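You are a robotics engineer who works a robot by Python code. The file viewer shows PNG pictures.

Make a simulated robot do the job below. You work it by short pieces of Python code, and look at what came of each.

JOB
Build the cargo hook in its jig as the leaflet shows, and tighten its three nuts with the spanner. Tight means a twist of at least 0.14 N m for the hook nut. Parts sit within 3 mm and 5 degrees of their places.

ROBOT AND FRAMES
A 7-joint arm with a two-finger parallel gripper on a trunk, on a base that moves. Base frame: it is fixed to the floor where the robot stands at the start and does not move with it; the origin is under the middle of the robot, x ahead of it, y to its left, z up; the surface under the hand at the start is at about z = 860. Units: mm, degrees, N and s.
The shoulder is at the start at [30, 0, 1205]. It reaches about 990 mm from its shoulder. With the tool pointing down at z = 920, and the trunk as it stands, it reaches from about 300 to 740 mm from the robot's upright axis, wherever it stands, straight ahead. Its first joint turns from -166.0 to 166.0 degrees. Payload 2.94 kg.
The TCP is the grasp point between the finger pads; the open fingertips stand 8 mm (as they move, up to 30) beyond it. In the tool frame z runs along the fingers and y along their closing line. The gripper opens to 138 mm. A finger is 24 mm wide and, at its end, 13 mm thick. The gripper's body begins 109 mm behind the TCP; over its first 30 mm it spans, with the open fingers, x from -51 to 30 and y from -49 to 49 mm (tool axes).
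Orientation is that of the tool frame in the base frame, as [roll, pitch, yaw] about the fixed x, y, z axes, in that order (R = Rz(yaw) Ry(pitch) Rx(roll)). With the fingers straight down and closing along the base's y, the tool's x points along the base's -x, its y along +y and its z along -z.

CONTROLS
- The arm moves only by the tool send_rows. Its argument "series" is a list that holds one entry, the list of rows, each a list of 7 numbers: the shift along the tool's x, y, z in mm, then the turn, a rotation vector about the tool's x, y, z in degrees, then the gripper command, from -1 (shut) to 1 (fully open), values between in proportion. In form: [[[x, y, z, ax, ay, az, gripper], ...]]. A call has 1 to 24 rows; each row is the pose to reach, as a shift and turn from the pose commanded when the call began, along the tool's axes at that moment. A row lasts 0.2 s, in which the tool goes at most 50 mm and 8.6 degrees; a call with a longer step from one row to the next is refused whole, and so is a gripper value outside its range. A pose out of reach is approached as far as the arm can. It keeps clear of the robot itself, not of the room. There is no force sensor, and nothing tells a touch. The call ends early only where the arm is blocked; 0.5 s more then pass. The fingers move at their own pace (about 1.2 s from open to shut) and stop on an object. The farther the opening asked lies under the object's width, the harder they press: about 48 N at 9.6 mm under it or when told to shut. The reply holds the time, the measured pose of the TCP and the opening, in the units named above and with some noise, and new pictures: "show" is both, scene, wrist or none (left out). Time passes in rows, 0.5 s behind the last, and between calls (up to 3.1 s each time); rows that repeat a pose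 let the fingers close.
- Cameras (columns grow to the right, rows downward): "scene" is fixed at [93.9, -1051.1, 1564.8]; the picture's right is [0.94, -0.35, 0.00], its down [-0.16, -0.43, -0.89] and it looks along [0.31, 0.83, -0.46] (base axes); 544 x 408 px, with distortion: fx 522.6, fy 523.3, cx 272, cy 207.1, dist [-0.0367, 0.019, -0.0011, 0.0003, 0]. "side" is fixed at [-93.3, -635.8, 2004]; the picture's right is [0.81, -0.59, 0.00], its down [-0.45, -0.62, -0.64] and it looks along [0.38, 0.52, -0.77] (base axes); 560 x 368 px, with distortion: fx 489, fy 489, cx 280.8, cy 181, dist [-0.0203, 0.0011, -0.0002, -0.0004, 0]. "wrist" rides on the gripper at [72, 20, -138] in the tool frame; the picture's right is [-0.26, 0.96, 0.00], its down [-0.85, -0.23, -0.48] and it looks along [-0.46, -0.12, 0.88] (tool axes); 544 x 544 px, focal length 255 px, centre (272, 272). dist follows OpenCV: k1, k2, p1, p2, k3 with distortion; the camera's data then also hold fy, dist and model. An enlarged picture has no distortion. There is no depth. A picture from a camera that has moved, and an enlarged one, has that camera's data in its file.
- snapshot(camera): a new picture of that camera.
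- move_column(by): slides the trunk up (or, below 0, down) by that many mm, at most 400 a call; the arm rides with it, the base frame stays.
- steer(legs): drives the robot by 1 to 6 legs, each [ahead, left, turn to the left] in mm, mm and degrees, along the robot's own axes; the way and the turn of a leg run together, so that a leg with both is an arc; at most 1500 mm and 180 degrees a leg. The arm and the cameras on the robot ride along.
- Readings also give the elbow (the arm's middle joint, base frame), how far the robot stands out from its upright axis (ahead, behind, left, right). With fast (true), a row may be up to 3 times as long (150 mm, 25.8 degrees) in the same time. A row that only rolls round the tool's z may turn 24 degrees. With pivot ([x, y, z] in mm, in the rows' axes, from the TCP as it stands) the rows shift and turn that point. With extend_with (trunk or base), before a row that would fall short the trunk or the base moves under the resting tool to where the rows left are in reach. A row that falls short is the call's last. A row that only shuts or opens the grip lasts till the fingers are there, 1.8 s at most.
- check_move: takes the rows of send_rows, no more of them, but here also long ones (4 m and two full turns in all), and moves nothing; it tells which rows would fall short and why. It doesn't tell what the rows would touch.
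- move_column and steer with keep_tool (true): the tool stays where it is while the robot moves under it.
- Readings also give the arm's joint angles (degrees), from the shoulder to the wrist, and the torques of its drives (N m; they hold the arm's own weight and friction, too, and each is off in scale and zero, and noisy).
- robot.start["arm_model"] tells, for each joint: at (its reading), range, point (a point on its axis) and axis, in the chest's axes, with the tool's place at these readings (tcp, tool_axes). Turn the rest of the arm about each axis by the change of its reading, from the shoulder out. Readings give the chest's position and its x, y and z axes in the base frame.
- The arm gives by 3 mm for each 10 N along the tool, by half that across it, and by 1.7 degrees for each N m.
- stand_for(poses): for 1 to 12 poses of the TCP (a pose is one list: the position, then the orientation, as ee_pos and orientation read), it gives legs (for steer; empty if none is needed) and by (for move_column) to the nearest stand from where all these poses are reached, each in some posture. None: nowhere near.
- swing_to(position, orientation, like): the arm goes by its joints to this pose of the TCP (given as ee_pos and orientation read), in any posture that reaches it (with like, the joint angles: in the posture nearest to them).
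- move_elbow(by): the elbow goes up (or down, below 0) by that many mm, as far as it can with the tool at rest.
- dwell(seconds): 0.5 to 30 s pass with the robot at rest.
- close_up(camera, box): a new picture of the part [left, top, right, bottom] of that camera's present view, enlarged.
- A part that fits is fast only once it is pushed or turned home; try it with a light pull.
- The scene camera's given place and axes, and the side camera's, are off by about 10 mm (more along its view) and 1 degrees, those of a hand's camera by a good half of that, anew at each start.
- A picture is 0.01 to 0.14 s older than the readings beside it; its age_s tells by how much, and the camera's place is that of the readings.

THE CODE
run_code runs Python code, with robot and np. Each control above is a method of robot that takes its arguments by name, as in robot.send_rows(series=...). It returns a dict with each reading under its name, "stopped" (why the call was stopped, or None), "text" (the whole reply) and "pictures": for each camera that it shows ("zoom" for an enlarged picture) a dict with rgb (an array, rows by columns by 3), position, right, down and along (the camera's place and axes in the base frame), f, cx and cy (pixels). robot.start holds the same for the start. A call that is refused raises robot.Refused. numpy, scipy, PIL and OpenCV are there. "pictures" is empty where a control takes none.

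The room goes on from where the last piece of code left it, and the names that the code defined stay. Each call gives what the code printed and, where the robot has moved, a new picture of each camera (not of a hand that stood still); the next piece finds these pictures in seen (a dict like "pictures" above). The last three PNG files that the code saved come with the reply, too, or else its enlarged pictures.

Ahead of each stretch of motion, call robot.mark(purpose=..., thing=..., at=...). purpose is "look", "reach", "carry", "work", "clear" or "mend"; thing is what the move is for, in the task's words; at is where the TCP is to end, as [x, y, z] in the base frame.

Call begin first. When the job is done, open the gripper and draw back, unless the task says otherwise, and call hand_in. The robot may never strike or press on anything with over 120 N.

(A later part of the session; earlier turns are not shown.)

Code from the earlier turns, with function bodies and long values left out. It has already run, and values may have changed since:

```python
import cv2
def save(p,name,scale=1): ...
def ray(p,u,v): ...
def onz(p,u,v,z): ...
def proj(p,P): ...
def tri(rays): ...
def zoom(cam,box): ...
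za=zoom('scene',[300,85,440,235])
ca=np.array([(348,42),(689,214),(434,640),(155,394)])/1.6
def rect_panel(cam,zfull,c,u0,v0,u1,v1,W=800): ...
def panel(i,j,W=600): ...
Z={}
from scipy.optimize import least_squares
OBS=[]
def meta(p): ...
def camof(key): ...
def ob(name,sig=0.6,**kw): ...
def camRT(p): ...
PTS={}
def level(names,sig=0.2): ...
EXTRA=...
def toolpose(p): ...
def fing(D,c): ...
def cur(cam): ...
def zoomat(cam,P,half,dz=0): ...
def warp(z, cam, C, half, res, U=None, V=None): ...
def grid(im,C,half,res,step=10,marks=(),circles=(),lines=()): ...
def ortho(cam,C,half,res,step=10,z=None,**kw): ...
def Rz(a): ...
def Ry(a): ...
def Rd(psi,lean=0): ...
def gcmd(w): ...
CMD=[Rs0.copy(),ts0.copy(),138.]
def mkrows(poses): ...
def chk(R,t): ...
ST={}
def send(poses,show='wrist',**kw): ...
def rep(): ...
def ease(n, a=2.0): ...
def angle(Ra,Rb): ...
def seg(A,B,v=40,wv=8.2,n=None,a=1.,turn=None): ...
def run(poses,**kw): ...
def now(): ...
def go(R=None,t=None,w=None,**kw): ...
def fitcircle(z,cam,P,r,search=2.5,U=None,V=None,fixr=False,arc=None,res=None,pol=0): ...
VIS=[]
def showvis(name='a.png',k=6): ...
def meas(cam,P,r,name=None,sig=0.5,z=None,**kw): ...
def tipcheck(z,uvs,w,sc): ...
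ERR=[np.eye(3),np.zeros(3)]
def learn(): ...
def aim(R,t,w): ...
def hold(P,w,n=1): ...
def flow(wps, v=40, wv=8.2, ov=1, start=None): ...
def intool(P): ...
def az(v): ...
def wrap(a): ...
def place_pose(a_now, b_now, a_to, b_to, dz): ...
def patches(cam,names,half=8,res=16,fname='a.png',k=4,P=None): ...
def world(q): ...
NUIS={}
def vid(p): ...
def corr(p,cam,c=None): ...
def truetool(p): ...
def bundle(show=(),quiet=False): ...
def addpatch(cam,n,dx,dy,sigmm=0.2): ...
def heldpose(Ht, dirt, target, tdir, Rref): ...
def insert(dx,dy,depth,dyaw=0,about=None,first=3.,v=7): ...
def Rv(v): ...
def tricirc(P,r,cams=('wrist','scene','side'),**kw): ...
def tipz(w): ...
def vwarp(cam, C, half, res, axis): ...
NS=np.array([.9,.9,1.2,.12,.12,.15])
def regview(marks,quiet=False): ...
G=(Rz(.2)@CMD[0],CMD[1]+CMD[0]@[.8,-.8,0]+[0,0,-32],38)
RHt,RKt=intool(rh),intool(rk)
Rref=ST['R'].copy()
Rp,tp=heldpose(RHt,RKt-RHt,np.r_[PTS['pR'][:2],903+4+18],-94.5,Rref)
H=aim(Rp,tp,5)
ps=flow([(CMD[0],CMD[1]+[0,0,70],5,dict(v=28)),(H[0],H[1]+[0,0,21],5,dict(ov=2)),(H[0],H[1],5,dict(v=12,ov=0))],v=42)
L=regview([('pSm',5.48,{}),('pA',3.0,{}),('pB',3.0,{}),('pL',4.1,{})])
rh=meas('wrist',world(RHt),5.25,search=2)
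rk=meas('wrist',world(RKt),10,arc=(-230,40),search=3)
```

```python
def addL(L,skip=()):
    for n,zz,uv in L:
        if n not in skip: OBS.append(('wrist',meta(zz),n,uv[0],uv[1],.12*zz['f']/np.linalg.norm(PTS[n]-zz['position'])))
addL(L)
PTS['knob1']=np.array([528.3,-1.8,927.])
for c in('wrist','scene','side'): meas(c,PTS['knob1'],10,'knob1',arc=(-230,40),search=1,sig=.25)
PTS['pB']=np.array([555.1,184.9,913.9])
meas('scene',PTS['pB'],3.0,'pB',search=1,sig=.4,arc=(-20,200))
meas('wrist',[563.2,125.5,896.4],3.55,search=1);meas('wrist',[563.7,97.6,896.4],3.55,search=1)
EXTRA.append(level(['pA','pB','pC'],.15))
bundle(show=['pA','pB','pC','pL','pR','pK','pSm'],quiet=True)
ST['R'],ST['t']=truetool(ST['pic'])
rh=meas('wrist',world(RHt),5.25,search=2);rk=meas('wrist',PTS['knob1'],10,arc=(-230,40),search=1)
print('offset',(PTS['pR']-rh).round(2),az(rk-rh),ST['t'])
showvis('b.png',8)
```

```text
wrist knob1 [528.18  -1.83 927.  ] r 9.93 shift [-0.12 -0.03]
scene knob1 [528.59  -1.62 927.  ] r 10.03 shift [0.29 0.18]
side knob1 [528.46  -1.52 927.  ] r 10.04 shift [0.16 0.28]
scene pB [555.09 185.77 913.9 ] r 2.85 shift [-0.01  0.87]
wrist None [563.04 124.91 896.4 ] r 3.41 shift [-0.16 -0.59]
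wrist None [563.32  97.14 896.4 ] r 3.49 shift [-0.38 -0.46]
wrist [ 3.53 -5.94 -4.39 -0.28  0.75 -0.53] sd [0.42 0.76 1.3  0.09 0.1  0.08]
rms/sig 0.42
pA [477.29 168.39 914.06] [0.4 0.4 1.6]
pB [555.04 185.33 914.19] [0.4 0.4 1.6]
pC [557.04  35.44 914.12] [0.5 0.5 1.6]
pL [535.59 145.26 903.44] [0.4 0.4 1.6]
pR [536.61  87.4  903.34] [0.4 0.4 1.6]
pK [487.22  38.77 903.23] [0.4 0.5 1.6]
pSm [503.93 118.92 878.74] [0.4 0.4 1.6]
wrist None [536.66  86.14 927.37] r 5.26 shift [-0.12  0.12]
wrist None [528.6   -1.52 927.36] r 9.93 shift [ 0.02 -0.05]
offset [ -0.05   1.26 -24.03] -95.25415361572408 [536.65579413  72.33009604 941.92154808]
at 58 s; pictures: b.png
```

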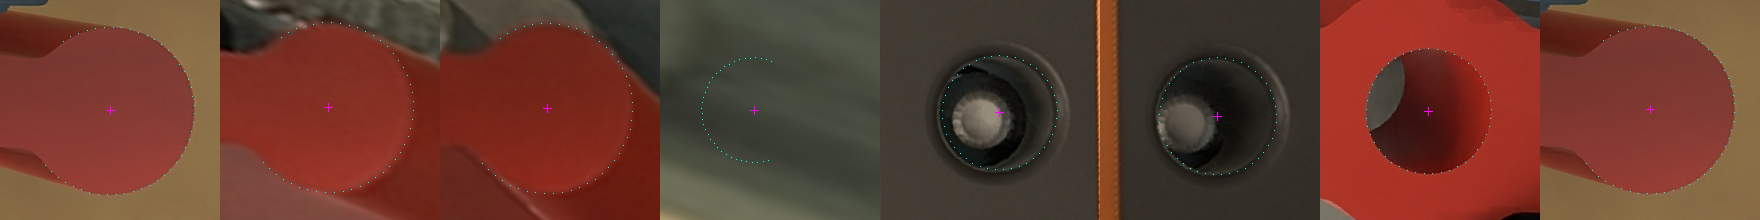

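```python
OBS[:]=[o for o in OBS if (o[0],o[2])!=('scene','pB')]
def zz(): return .4*ST['t'][2]+.6*ST['r']['ee_pos'][2]
z0=ST['t'][2]
r=insert(0,1.2,12,dyaw=.8,about=rh,v=5,first=2); print(z0-zz())
if z0-zz()>9:
    r=insert(0,0,20,v=8,first=10)
L=regview([('pSm',5.48,{}),('pA',3.0,{}),('pB',3.0,{}),('pL',3.9,{})])
rh=meas('wrist',world(RHt),5.25,search=2);rk=meas('wrist',world(RKt),10,arc=(-230,40),search=3)
print('offset',(PTS['pR']-rh).round(2),az(rk-rh))
tricirc(rk,10,arc=(-230,40),search=3);VIS.clear()
save(zoomat('scene',[520,70,890],70),'a.png',1.6)
```

```text
t=58.8 pos [537.37  74.41 929.97] err [1.05 0.52 3.01] rot err [0.08 0.18 0.16] w 20.8 stopped None
went down 11.95 of 12 dtq [-0.95 -0.59  0.26 -2.07  0.27 -0.69  0.15]
12.953322914308956
t=59.9 pos [536.03  73.78 911.98] err [-0.29 -0.1   5.02] rot err [-0.02  0.13  0.12] w 20.8 stopped None
went down 17.99 of 20 dtq [ 0.23  2.5   1.96  1.61  0.28  0.07 -0.09]
  pSm [-1.09  0.22] r 5.48;  pA [-0.94  0.19] r 2.96;  pB [-1.21  0.28] r 2.96;  pL [-1.19  0.39] r 3.76;
 true-cmd [ 0.33 -0.24  4.37] true-ee [ 1.35 -0.45  0.83] view [ 0.62 -0.14 -0.65  0.07 -0.   -0.09] res [ 0.03 -0.08 -0.07  0.01 -0.01  0.02  0.1   0.05]
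wrist None [536.34  87.41 896.78] r 5.34 shift [-0.13  0.08]
wrist None [529.36  -0.59 896.68] r 9.95 shift [-1.45  0.34]
offset [ 0.27 -0.01  6.56] -94.53681571971016
tri [529.37  -0.47 896.84] [0.0, 0.1, 0.1]
at 60 s; pictures: scene, wrist, side, a.png
```

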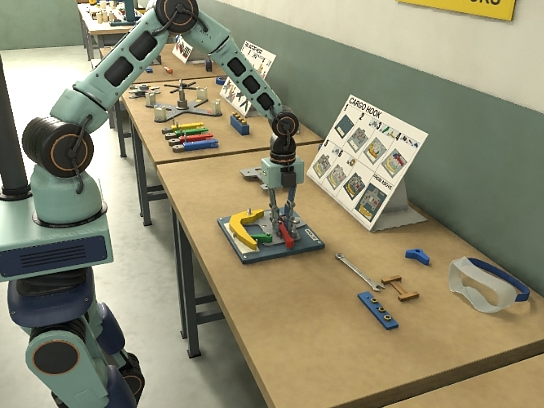

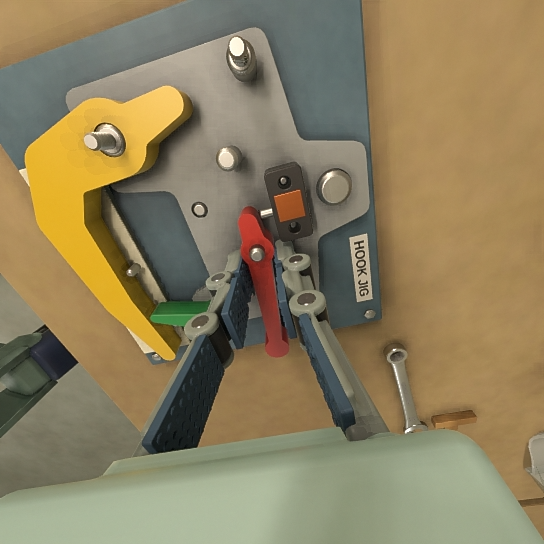

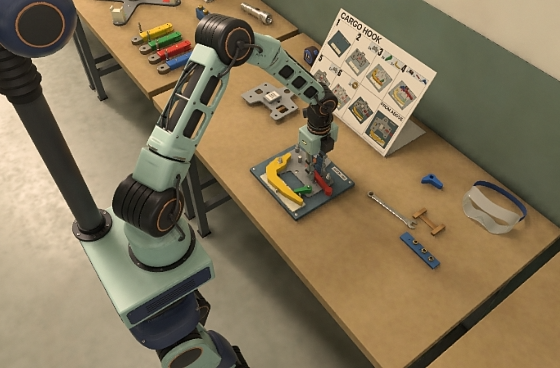

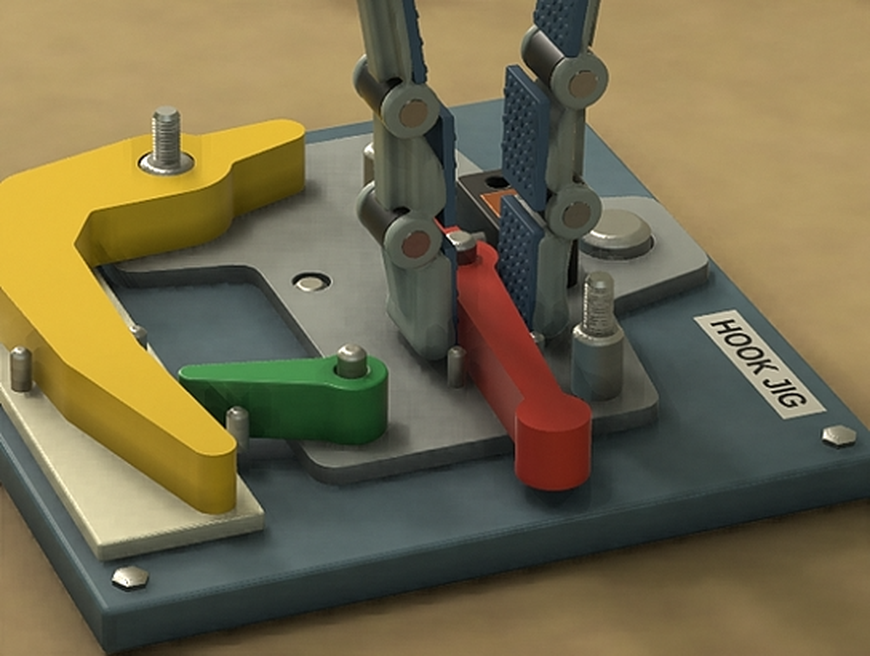

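```python
B0=PTS['blue0']; print(B0)
save(np.hstack([ortho('side',B0+[-8,-14,0],32,13,5),ortho('wrist',B0+[-8,-14,0],32,13,5,z=Z['w_r'])]),'a.png')
# plan, mapped through the studs and pins seen in it
pl=rect_panel('scene',za,ca,.74,.54,1.01,1,1400)
src=np.float32([(128.5,535.5),(92,347.5),(454,348.5),(442,518),(188,396),(327.5,396.5),(272,256)])*2
res=14;Cj=np.array([520,150,0]);h=35
tg=[PTS[n] for n in['pA','pB','pC','pK','pL','pR']]+[np.array([593.9,111.7,0])]
dst=np.float32([((Cj[1]+h-P[1])*res,(Cj[0]+h-P[0])*res) for P in tg])
Hm,_=cv2.findHomography(src-.5,dst-.5,0); print(((cv2.perspectiveTransform(src[None]-.5,Hm)[0]+.5-dst)/res).round(2))
im=cv2.warpPerspective(pl,Hm,(int(2*h*res),)*2,flags=cv2.INTER_CUBIC)
save(grid(im,Cj,h,res,5,marks=[PTS['pL']]),'b.png')
P4=rect_panel('scene',za,ca,.74,.22,1.01,.52,1400); save(P4,'c.png')
```

```text
[ 825.18909337 -131.39264315  876.48553092]
[[-0.09 -0.13]
 [-0.07  0.1 ]
 [-0.13 -0.12]
 [ 0.04  0.06]
 [ 0.16 -0.02]
 [ 0.08  0.17]
 [ 0.02 -0.07]]
at 60 s; pictures: a.png, b.png, c.png
```

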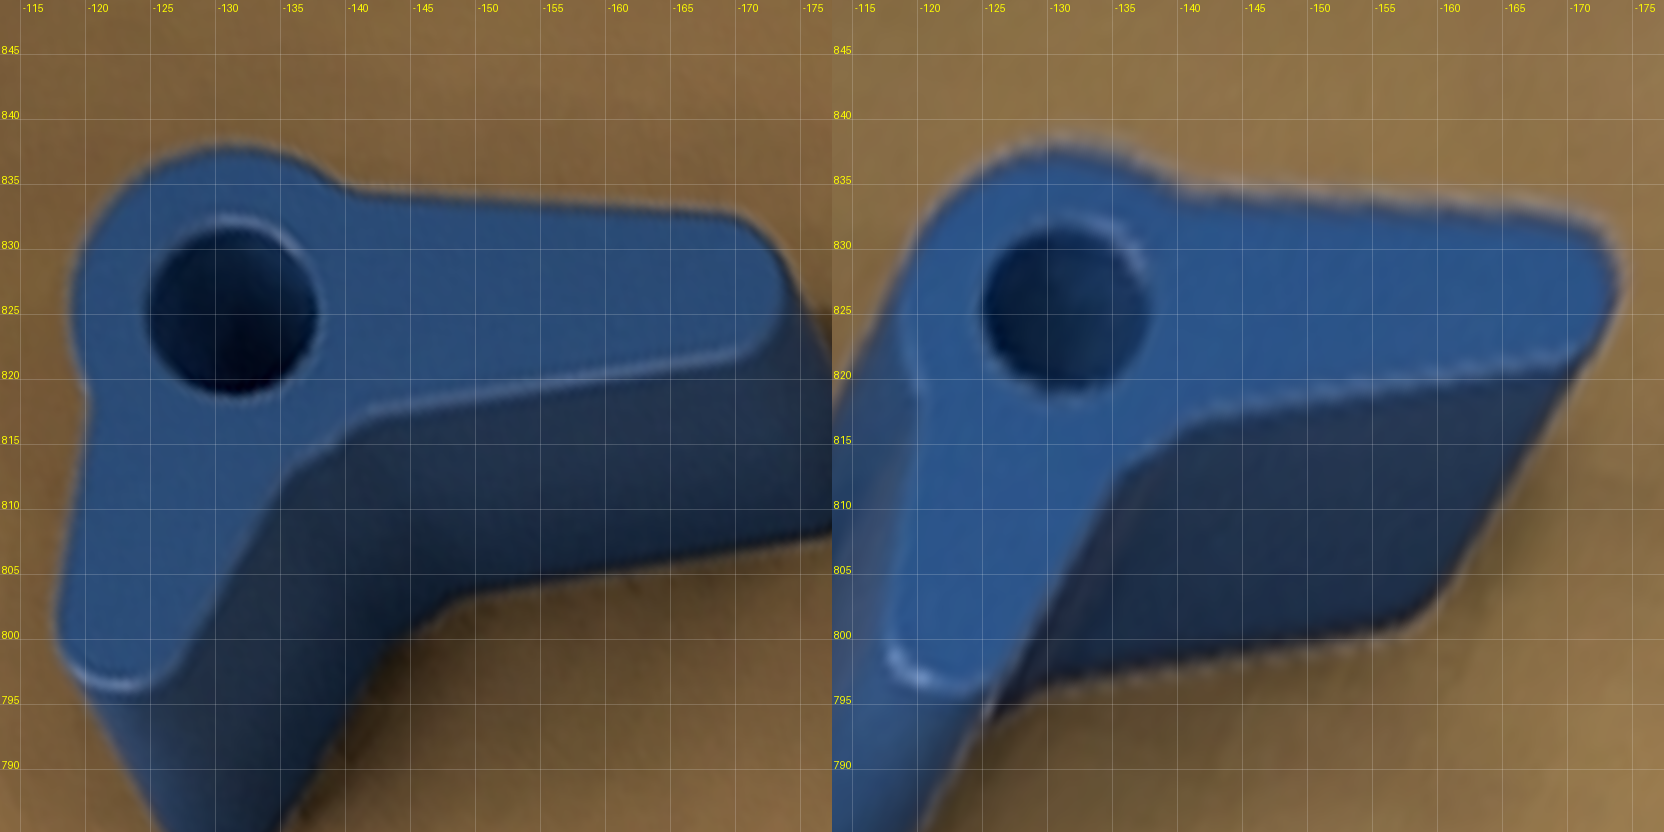

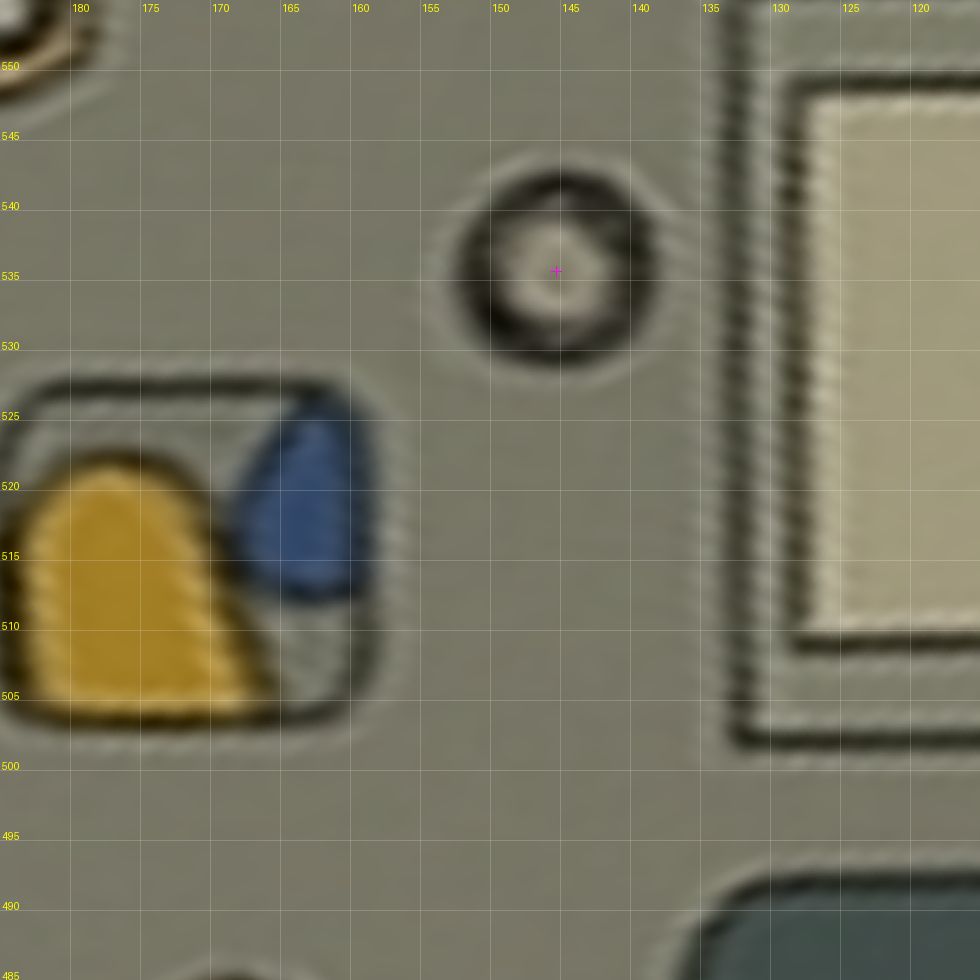

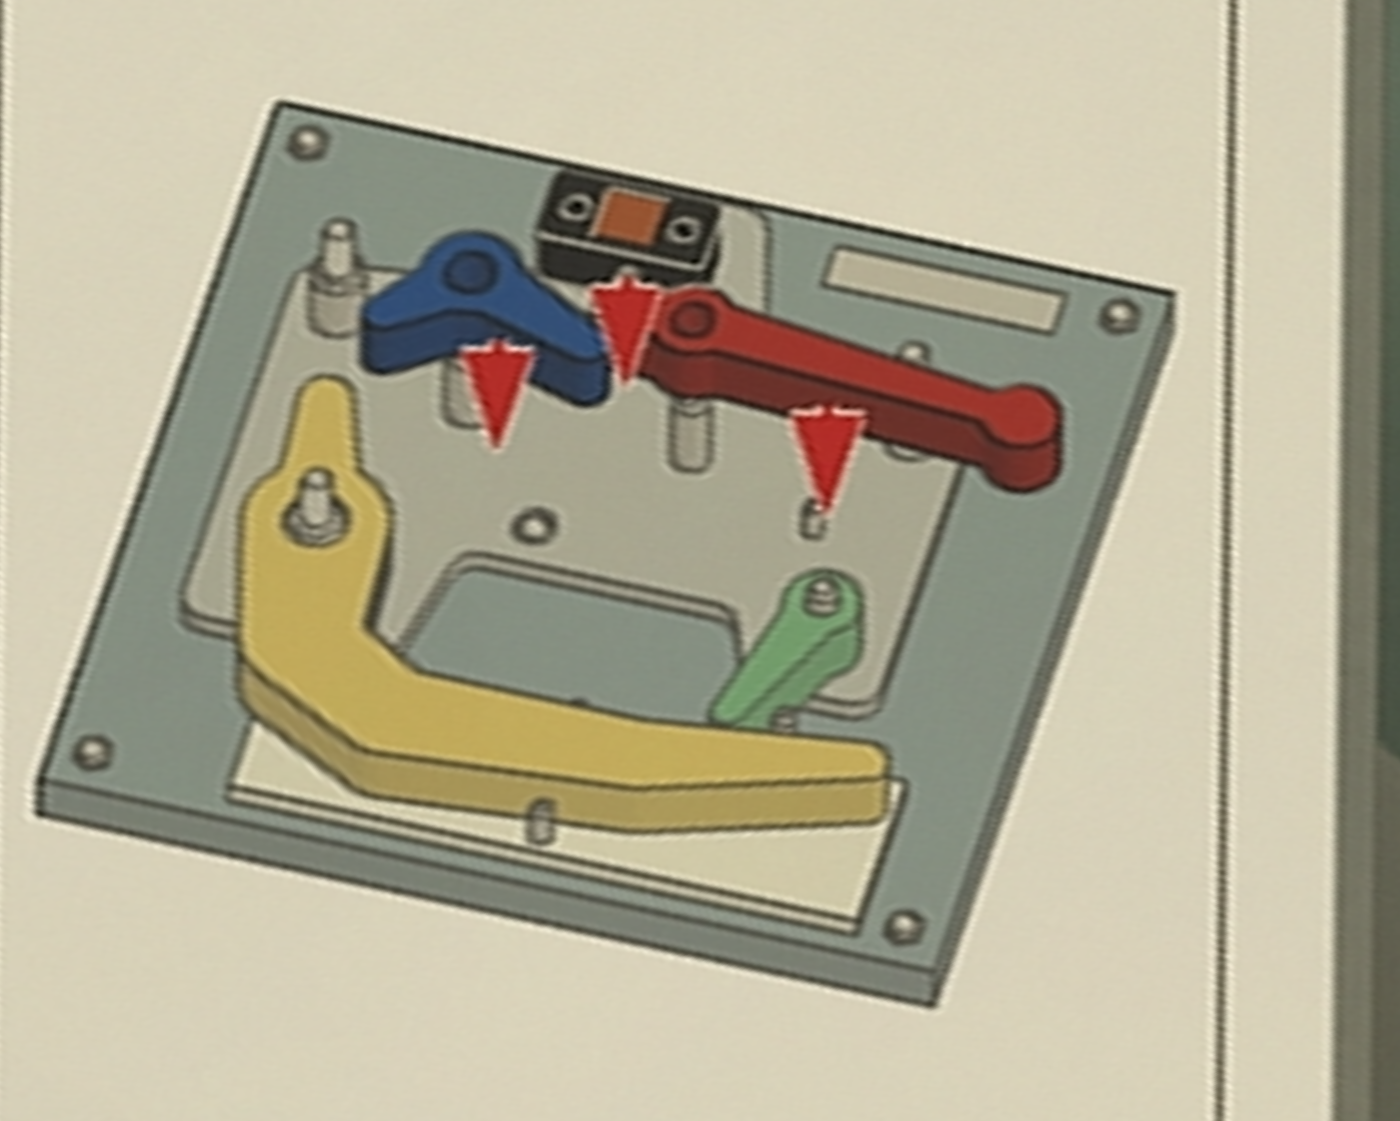

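```python
tail=meas('wrist',[514.4,176.5,896.7],7,arc=(-70,80),search=2); nose=meas('wrist',[536,107.3,896.7],6.1,arc=(10,170),search=2); VIS.clear()
robot.mark(purpose='clear',thing='red lever',at=[float(x) for x in CMD[1]+[0,0,50]])
r=run(hold(now(),34))
Rb=Rd(-2.2,-23); Gb=np.array([825.7,-146.3,865.4])-27.5*Rb[:,2]
ERR[1]=np.array([.3,.5,1.])
H=aim(Rb,Gb+[0,0,32],72)
ps=flow([(CMD[0],CMD[1]+[0,0,55],34,dict(v=28)),(H[0],H[1]+[0,0,30],72,dict(ov=1)),(H[0],H[1],72,dict(n=3,ov=1))],v=42); print(len(ps))
c=robot.check_move(series=[mkrows(ps+[(H[0],H[1]-[0,0,34],72)])])['text'];print(c)
if 'every row' in c:
    robot.mark(purpose='reach',thing='blue latch',at=[float(x) for x in Gb])
    r=run(ps); print(r['joint angles'])
    L=regview([('blue0',6.4,{})])
    save(ortho('wrist',B0+[-8,-14,0],40,11,5,marks=[world([0,0,27.5])]),'a.png');showvis('b.png')
```

```text
wrist None [514.96 176.88 896.7 ] r 6.97 shift [0.56 0.38]
wrist None [535.62 107.46 896.7 ] r 5.97 shift [-0.38  0.16]
t=60.6 pos [537.45  74.84 908.41] err [1.12 0.96 1.45] rot err [-0.04  0.15  0.07] w 33.6 stopped None
15
every row is in reach
t=64.0 pos [ 815.52 -145.85  922.23] err [0.86 0.54 0.51] rot err [ 0.02 -0.21  0.29] w 72.4 stopped None
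[12.5, 74.6, 2.1, 37.6, 2.9, 45.0, -12.1]
  blue0 [-1.45  0.18] r 6.29;
 true-cmd [ 1.47 -0.07  0.88] true-ee [0.64 0.24 1.09] view [ 0.62 -0.61  0.37  0.   -0.02 -0.01] res [0.   0.03]
at 64 s; pictures: scene, wrist, side, a.png, b.png
```

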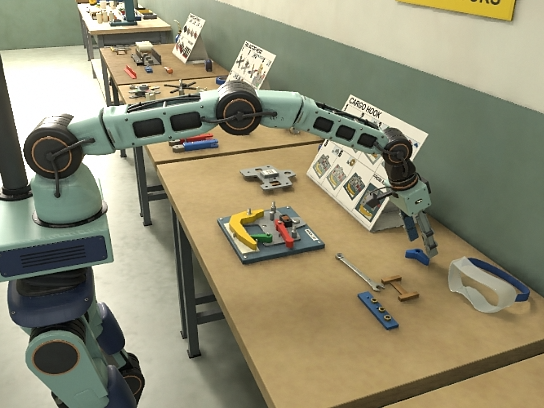

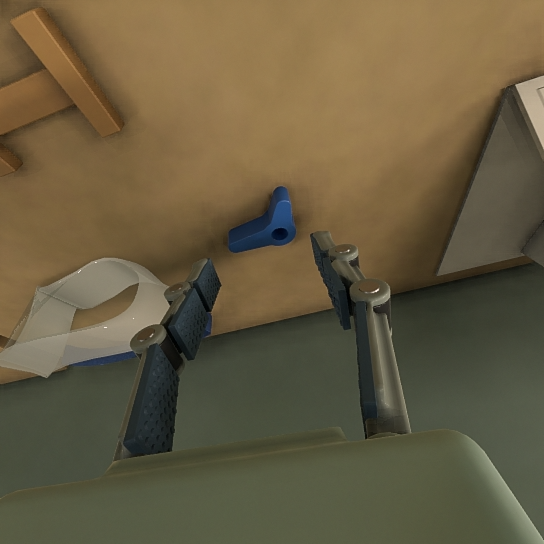

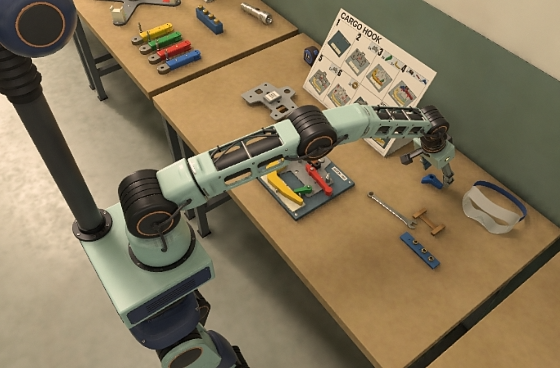

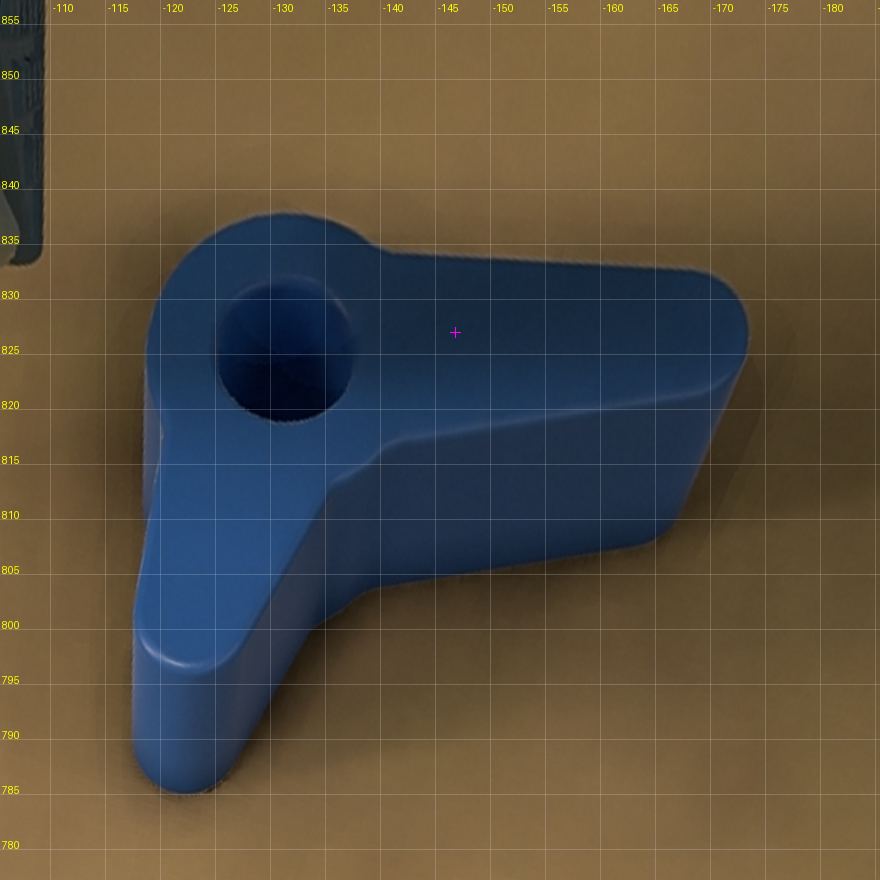

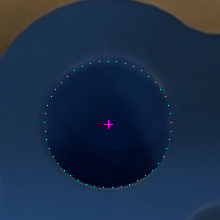

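```python
G=(CMD[0],CMD[1]+[-1.,.6,-31.8],64)
r=run(seg(now(),G,v=18)+hold(G,40))
L=regview([])
bh=meas('wrist',PTS['blue0'],6.3,search=3);bh=meas('wrist',bh,12.55,arc=(-40,100),search=1,fixr=True)
bl=meas('wrist',[827.1,-168.2,876.5],5.5,arc=(-150,10),search=3);bs=meas('wrist',[801.6,-122.8,876.5],5.3,arc=(80,240),search=3)
print(az(bl-bh),np.linalg.norm(bl-bh),az(bs-bh),np.linalg.norm(bs-bh),intool(bh))
tricirc(bs,5.3,arc=(80,240),search=2)
showvis('b.png',7);save(zoomat('wrist',B0+[-8,-14,0],35),'a.png',1.6)
```

```text
t=65.6 pos [ 812.64 -144.07  892.12] err [-1.03  1.72  2.2 ] rot err [-0.08 -0.32  0.32] w 54.9 stopped None

 true-cmd [-1.05  1.31  1.98] true-ee [0.02 0.32 0.1 ] view [-0.02 -0.41 -0.22  0.    0.    0.  ] res []
wrist None [ 824.75 -130.14  876.49] r 6.41 shift [-0.44  1.25]
wrist None [ 824.92 -130.11  876.49] r 12.55 shift [0.17 0.03]
wrist None [ 827.32 -167.08  876.5 ] r 5.26 shift [0.22 1.12]
wrist None [ 800.68 -121.61  876.5 ] r 5.40 shift [-0.92  1.19]
-86.28209572390476 37.0439436350722 160.67736273849948 25.6885315566948 [-4.76583901 14.78395689 18.81859748]
tri [ 802.31 -121.71  875.4 ] [0.4, 0.4, 0.1]
at 66 s; pictures: scene, wrist, side, b.png, a.png
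```

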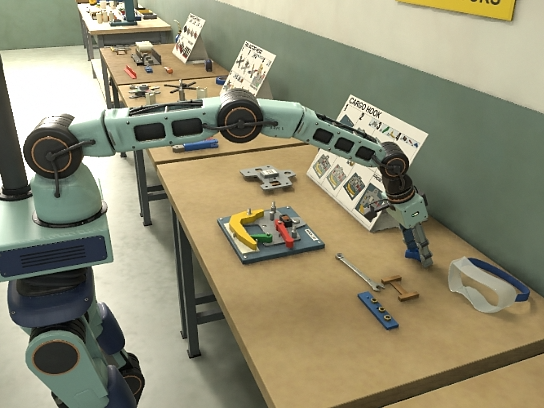

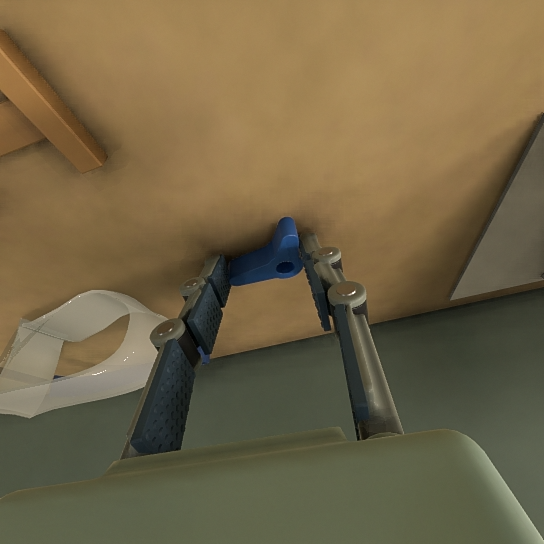

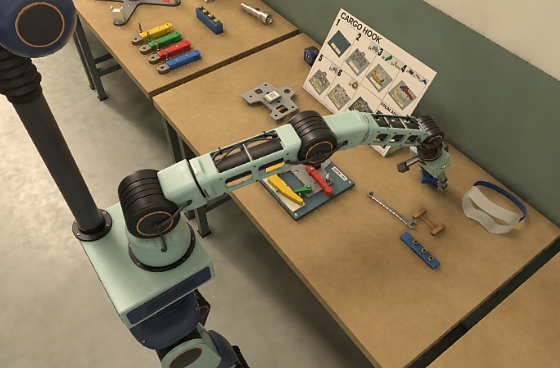

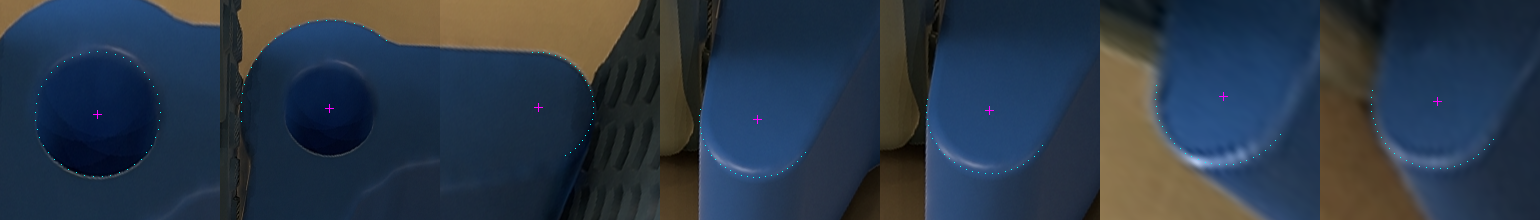

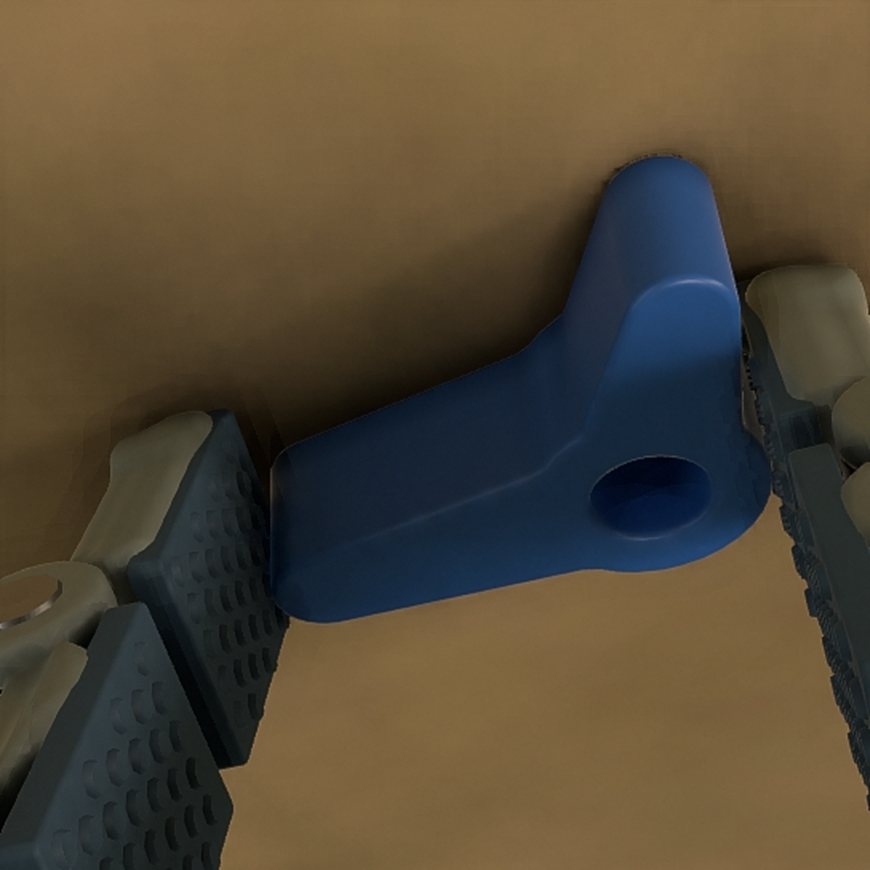

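```python
BHt,BLt,BSt=intool(bh),intool(bl),intool(bs); Rref=ST['R'].copy()
Rp,tp=heldpose(BHt,BSt-BHt,np.r_[PTS['pL'][:2],903.4+5+18],136.8,Rref)
ERR[1]=np.array([.3,.6,1.])
H=aim(Rp,tp,40)
ps=flow([(CMD[0],CMD[1]+[-10,0,72],40,dict(v=28)),(H[0],H[1]+[0,0,21],40,dict(ov=2)),(H[0],H[1],40,dict(v=12,ov=0))],v=42);print(len(ps))
c=robot.check_move(series=[mkrows(ps)])['text'];print(c)
robot.mark(purpose='carry',thing='blue latch',at=[float(x) for x in tp-[0,0,30]])
r=run(ps)
L=regview([('pSm',5.48,{}),('pA',3.0,{}),('pB',3.0,{}),('pK',2.2,{}),('pC',3.0,{})])
bh=meas('wrist',world(BHt),6.35,search=1.5)
X=tricirc(bh,6.35,search=2.5)
showvis('b.png',9)
save(np.hstack([ortho(c,[525,137,bh[2]],35,8,5) for c in('wrist','side','scene')]),'a.png')
```

```text
15
every row is in reach
t=69.1 pos [517.71 135.3  942.2 ] err [-0.52 -1.2   1.39] rot err [ 0.04 -0.25  0.13] w 54.9 stopped None
  pSm [-0.28 -2.23] r 5.52;  pA [-0.4  -2.02] r 3.00;  pB [-0.08 -1.81] r 2.98;  pK [-2.44  1.75] r 1.98;  pC [-2.1  -2.35] r 3.08;
 true-cmd [-0.59  1.18  1.74] true-ee [0.84 1.98 0.05] view [-0.07  2.38  0.35 -0.19  0.09  0.14] res [ 0.13 -0.43  0.09 -0.09 -0.4   0.09 -0.25  2.12  1.31 -0.04]
wrist None [534.48 145.99 927.17] r 6.48 shift [-0.23  0.11]
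tri [535.04 145.56 926.46] [0.1, 0.2, 0.1]
at 69 s; pictures: scene, wrist, side, b.png, a.png
```

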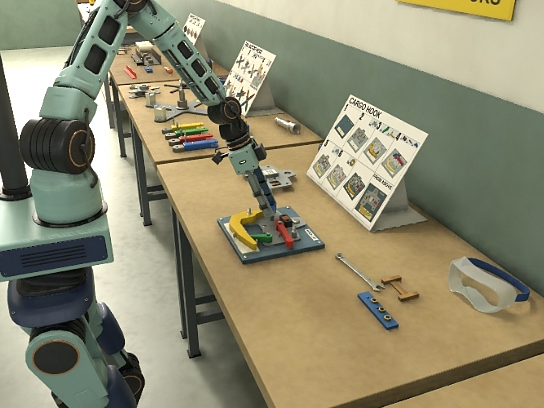

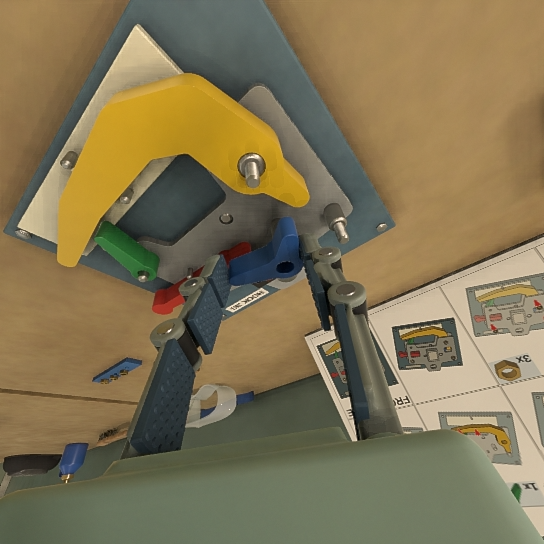

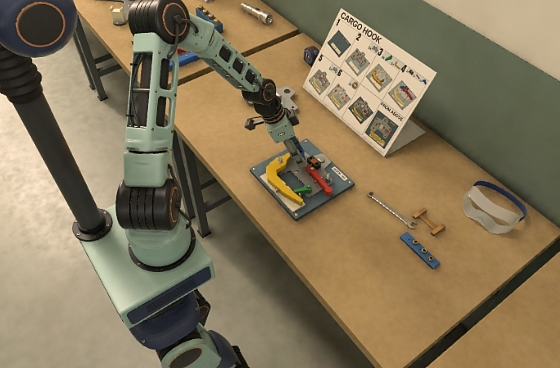

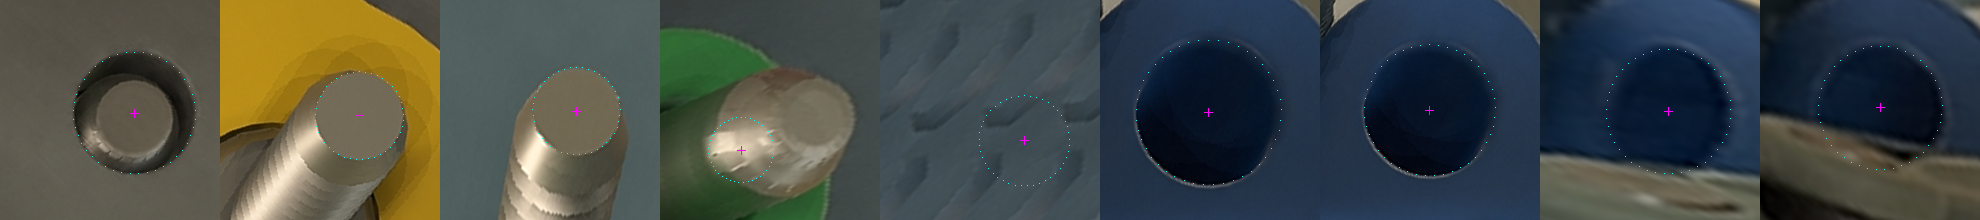

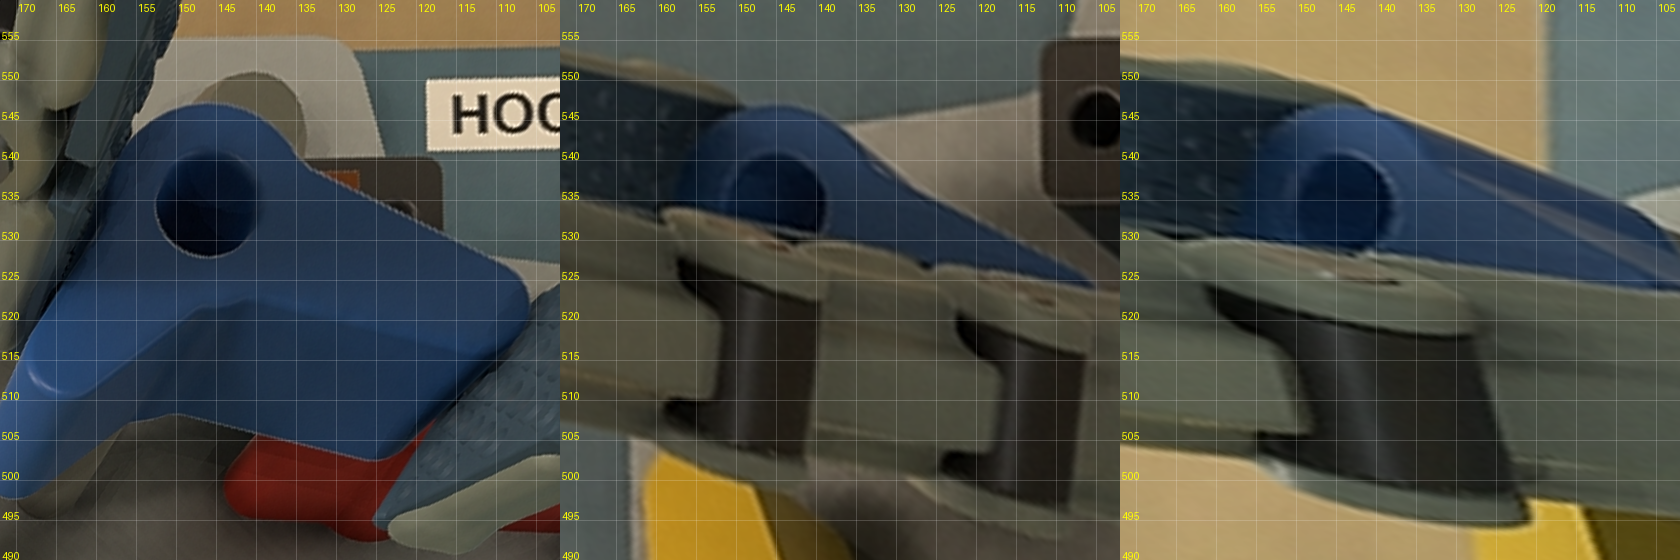

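```python
LM3=[('pSm',5.48,{}),('pA',3.0,{}),('pB',3.0,{})]
L=regview(LM3)
X=tricirc(X,6.35,search=1)
bh=meas('wrist',X,6.4,search=1);bs=meas('wrist',np.r_[world(BSt)[:2]+(X-world(BHt))[:2],X[2]],5.35,arc=(60,220),search=1.5);bl=meas('wrist',np.r_[world(BLt)[:2]+(X-world(BHt))[:2],X[2]],5.3,arc=(-170,-15),search=1.5)
print(az(bs-bh),az(bl-bh),PTS['pL']-X); BHt,BSt,BLt=intool(bh),intool(bs),intool(bl)
d=PTS['pL']-X; dy=137.0-az(bs-bh)
assert np.hypot(*d[:2])<1.5 and abs(dy)<1.5
z0=ST['t'][2]
r=insert(d[0],d[1],11,dyaw=dy,about=bh,v=5,first=2); print(z0-zz())
if z0-zz()>8.3:
    r=insert(0,0,20,v=7,first=10)
VIS.clear()
L=regview(LM3)
bh=meas('wrist',world(BHt),6.4,search=1.5,arc=(60,300));bs=meas('wrist',world(BSt),5.35,arc=(60,220),search=1.5)
print('offset',(PTS['pL']-bh).round(2),az(bs-bh));showvis('b.png')
save(zoomat('wrist',[525,140,890],45),'a.png',1.8)
```

```text
pSm [-0.28 -2.22] r 5.52;  pA [-0.4  -2.02] r 3.00;  pB [-0.08 -1.81] r 2.98;
 true-cmd [-0.41  0.74  0.95] true-ee [ 1.01  1.55 -0.73] view [ 0.1   1.94 -0.44  0.06 -0.02 -0.06] res [ 0.03 -0.03  0.02 -0.   -0.01  0.01]
tri [534.9  145.47 926.37] [0.1, 0.1, 0.1]
wrist None [534.8  145.49 926.37] r 6.49 shift [-0.1   0.02]
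wrist None [516.01 163.18 926.37] r 5.33 shift [-0.15  0.15]
wrist None [521.72 111.29 926.37] r 5.84 shift [-0.46  0.61]
136.7233579139507 -110.93192453797997 [  0.69055773  -0.20604459 -22.92185259]
t=70.3 pos [517.58 134.92 931.36] err [-1.38 -1.3   1.55] rot err [-0.   -0.14 -0.1 ] w 54.9 stopped None
went down 10.41 of 11 dtq [-0.09  0.33 -0.48 -0.61  0.02 -0.32  0.09]
10.382990290390353
t=71.5 pos [519.17 135.99 911.7 ] err [ 0.21 -0.22  1.89] rot err [ 0.04 -0.24 -0.09] w 54.9 stopped None
went down 19.66 of 20 dtq [ 0.81 -0.36  0.69  0.87  0.03  0.3  -0.12]
  pSm [-0.23 -0.58] r 5.44;  pA [-0.35 -0.5 ] r 2.96;  pB [-0.9  -0.43] r 2.96;
 true-cmd [0.21 0.42 2.57] true-ee [0.16 0.63 0.08] view [-0.01  0.64  0.69  0.1  -0.04 -0.07] res [ 0.01 -0.07 -0.01 -0.    0.02  0.07]
wrist None [536.05 144.93 896.99] r 6.42 shift [-0.09  0.03]
wrist None [517.37 162.55 897.  ] r 5.33 shift [ 0.03 -0.02]
offset [-0.46  0.33  6.45] 136.67934125285655
at 71 s; pictures: scene, wrist, side, b.png, a.png
```

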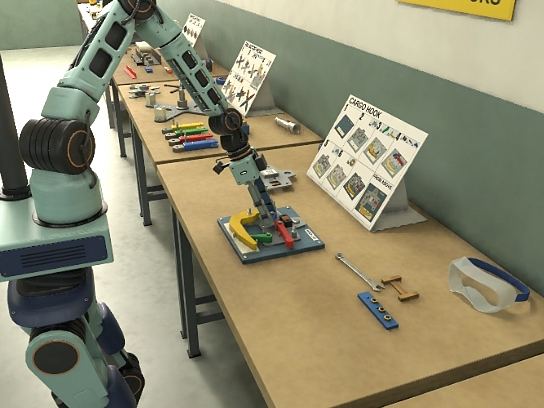

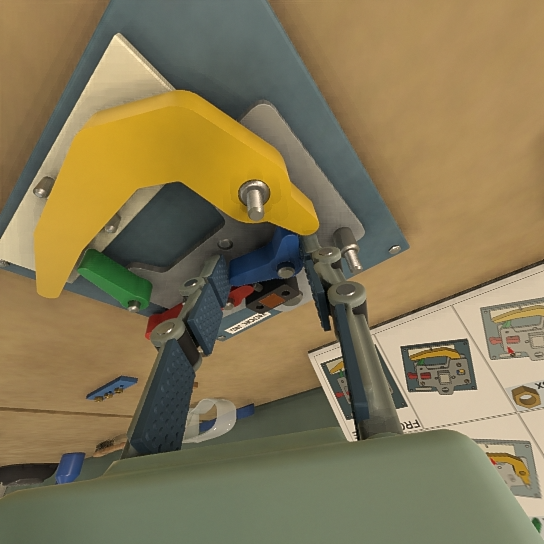

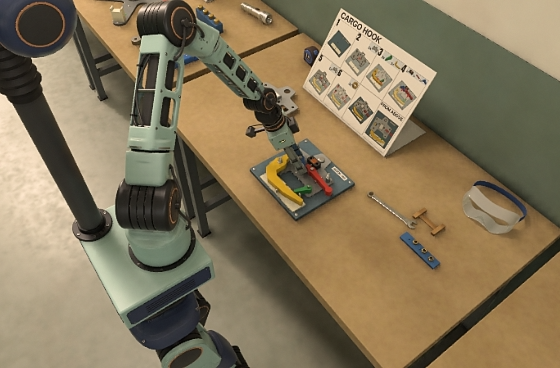

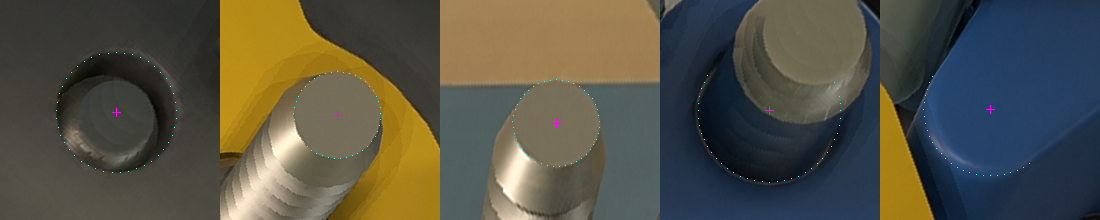

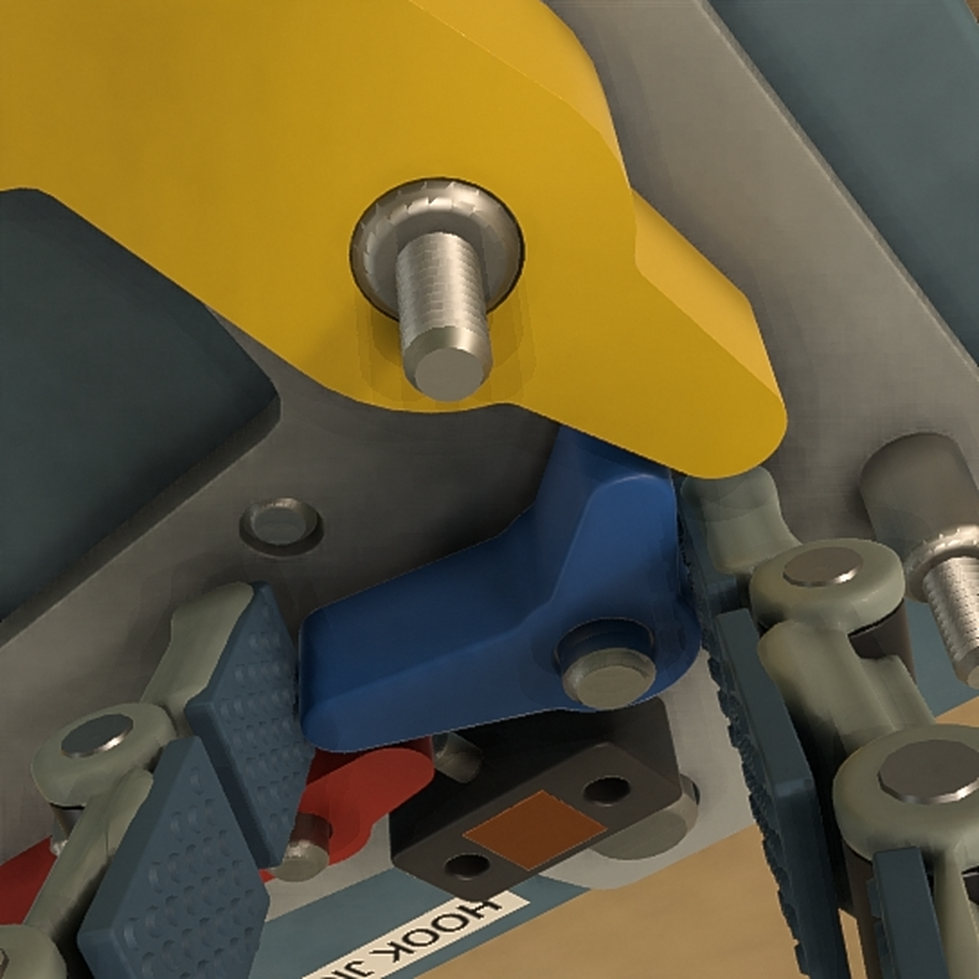

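```python
VIS.clear()
robot.mark(purpose='clear',thing='blue latch',at=[float(x) for x in CMD[1]+[0,0,50]])
r=run(hold(now(),63))
Rc=Rd(3.6,-14); Gc=np.array([635.3,435.9,878.4+5.3])-28.3*Rc[:,2]
ERR[1]=np.array([.3,.6,1.])
H=aim(Rc,Gc+[0,0,28],56)
ps=flow([(CMD[0],CMD[1]+[0,0,55],63,dict(v=26)),(H[0],H[1]+[0,0,27],56,dict(ov=1)),(H[0],H[1],56,dict(n=3,ov=1))],v=42); print(len(ps))
c=robot.check_move(series=[mkrows(ps+[(H[0],H[1]-[0,0,30],56)])])['text'];print(c)
if 'every row' in c:
    robot.mark(purpose='reach',thing='cover plate',at=[float(x) for x in Gc])
    r=run(ps); print(r['joint angles'])
    L=regview([('covA',4.55,{}),('covK',4.55,{}),('covB',4.55,{}),('covC',4.55,{})])
    save(ortho('wrist',[630,436,891.4],50,9,5,marks=[world([0,0,28.3])]),'a.png');showvis('b.png')
    save(np.hstack([ortho('side',[500,100,896.7],[105,110],4,10),ortho('scene',[500,100,896.7],[105,110],4,10)]),'c.png')
```

```text
t=72.0 pos [519.09 137.71 911.87] err [0.14 1.5  2.06] rot err [ 0.   -0.09 -0.1 ] w 62.7 stopped None
13
every row is in reach
t=75.1 pos [627.4  435.38 936.34] err [-0.76  0.51 -1.82] rot err [-0.17 -0.37 -0.22] w 56.7 stopped None
[-44.8, 69.9, -15.2, 43.9, 6.7, 55.6, 34.3]
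  covA [ 0.07 -0.37] r 4.59;  covK [ 0.1  -0.42] r 4.58;  covB [ 0.19 -0.26] r 4.60;  covC [ 0.13 -0.36] r 4.54;
 true-cmd [-1.04  0.89 -1.24] true-ee [ 0.13  0.36 -0.58] view [-0.28  0.39  0.57 -0.03  0.01 -0.02] res [ 0.03 -0.    0.02  0.01 -0.03 -0.03 -0.02  0.02]
at 75 s; pictures: scene, wrist, side, a.png, b.png, c.png
```

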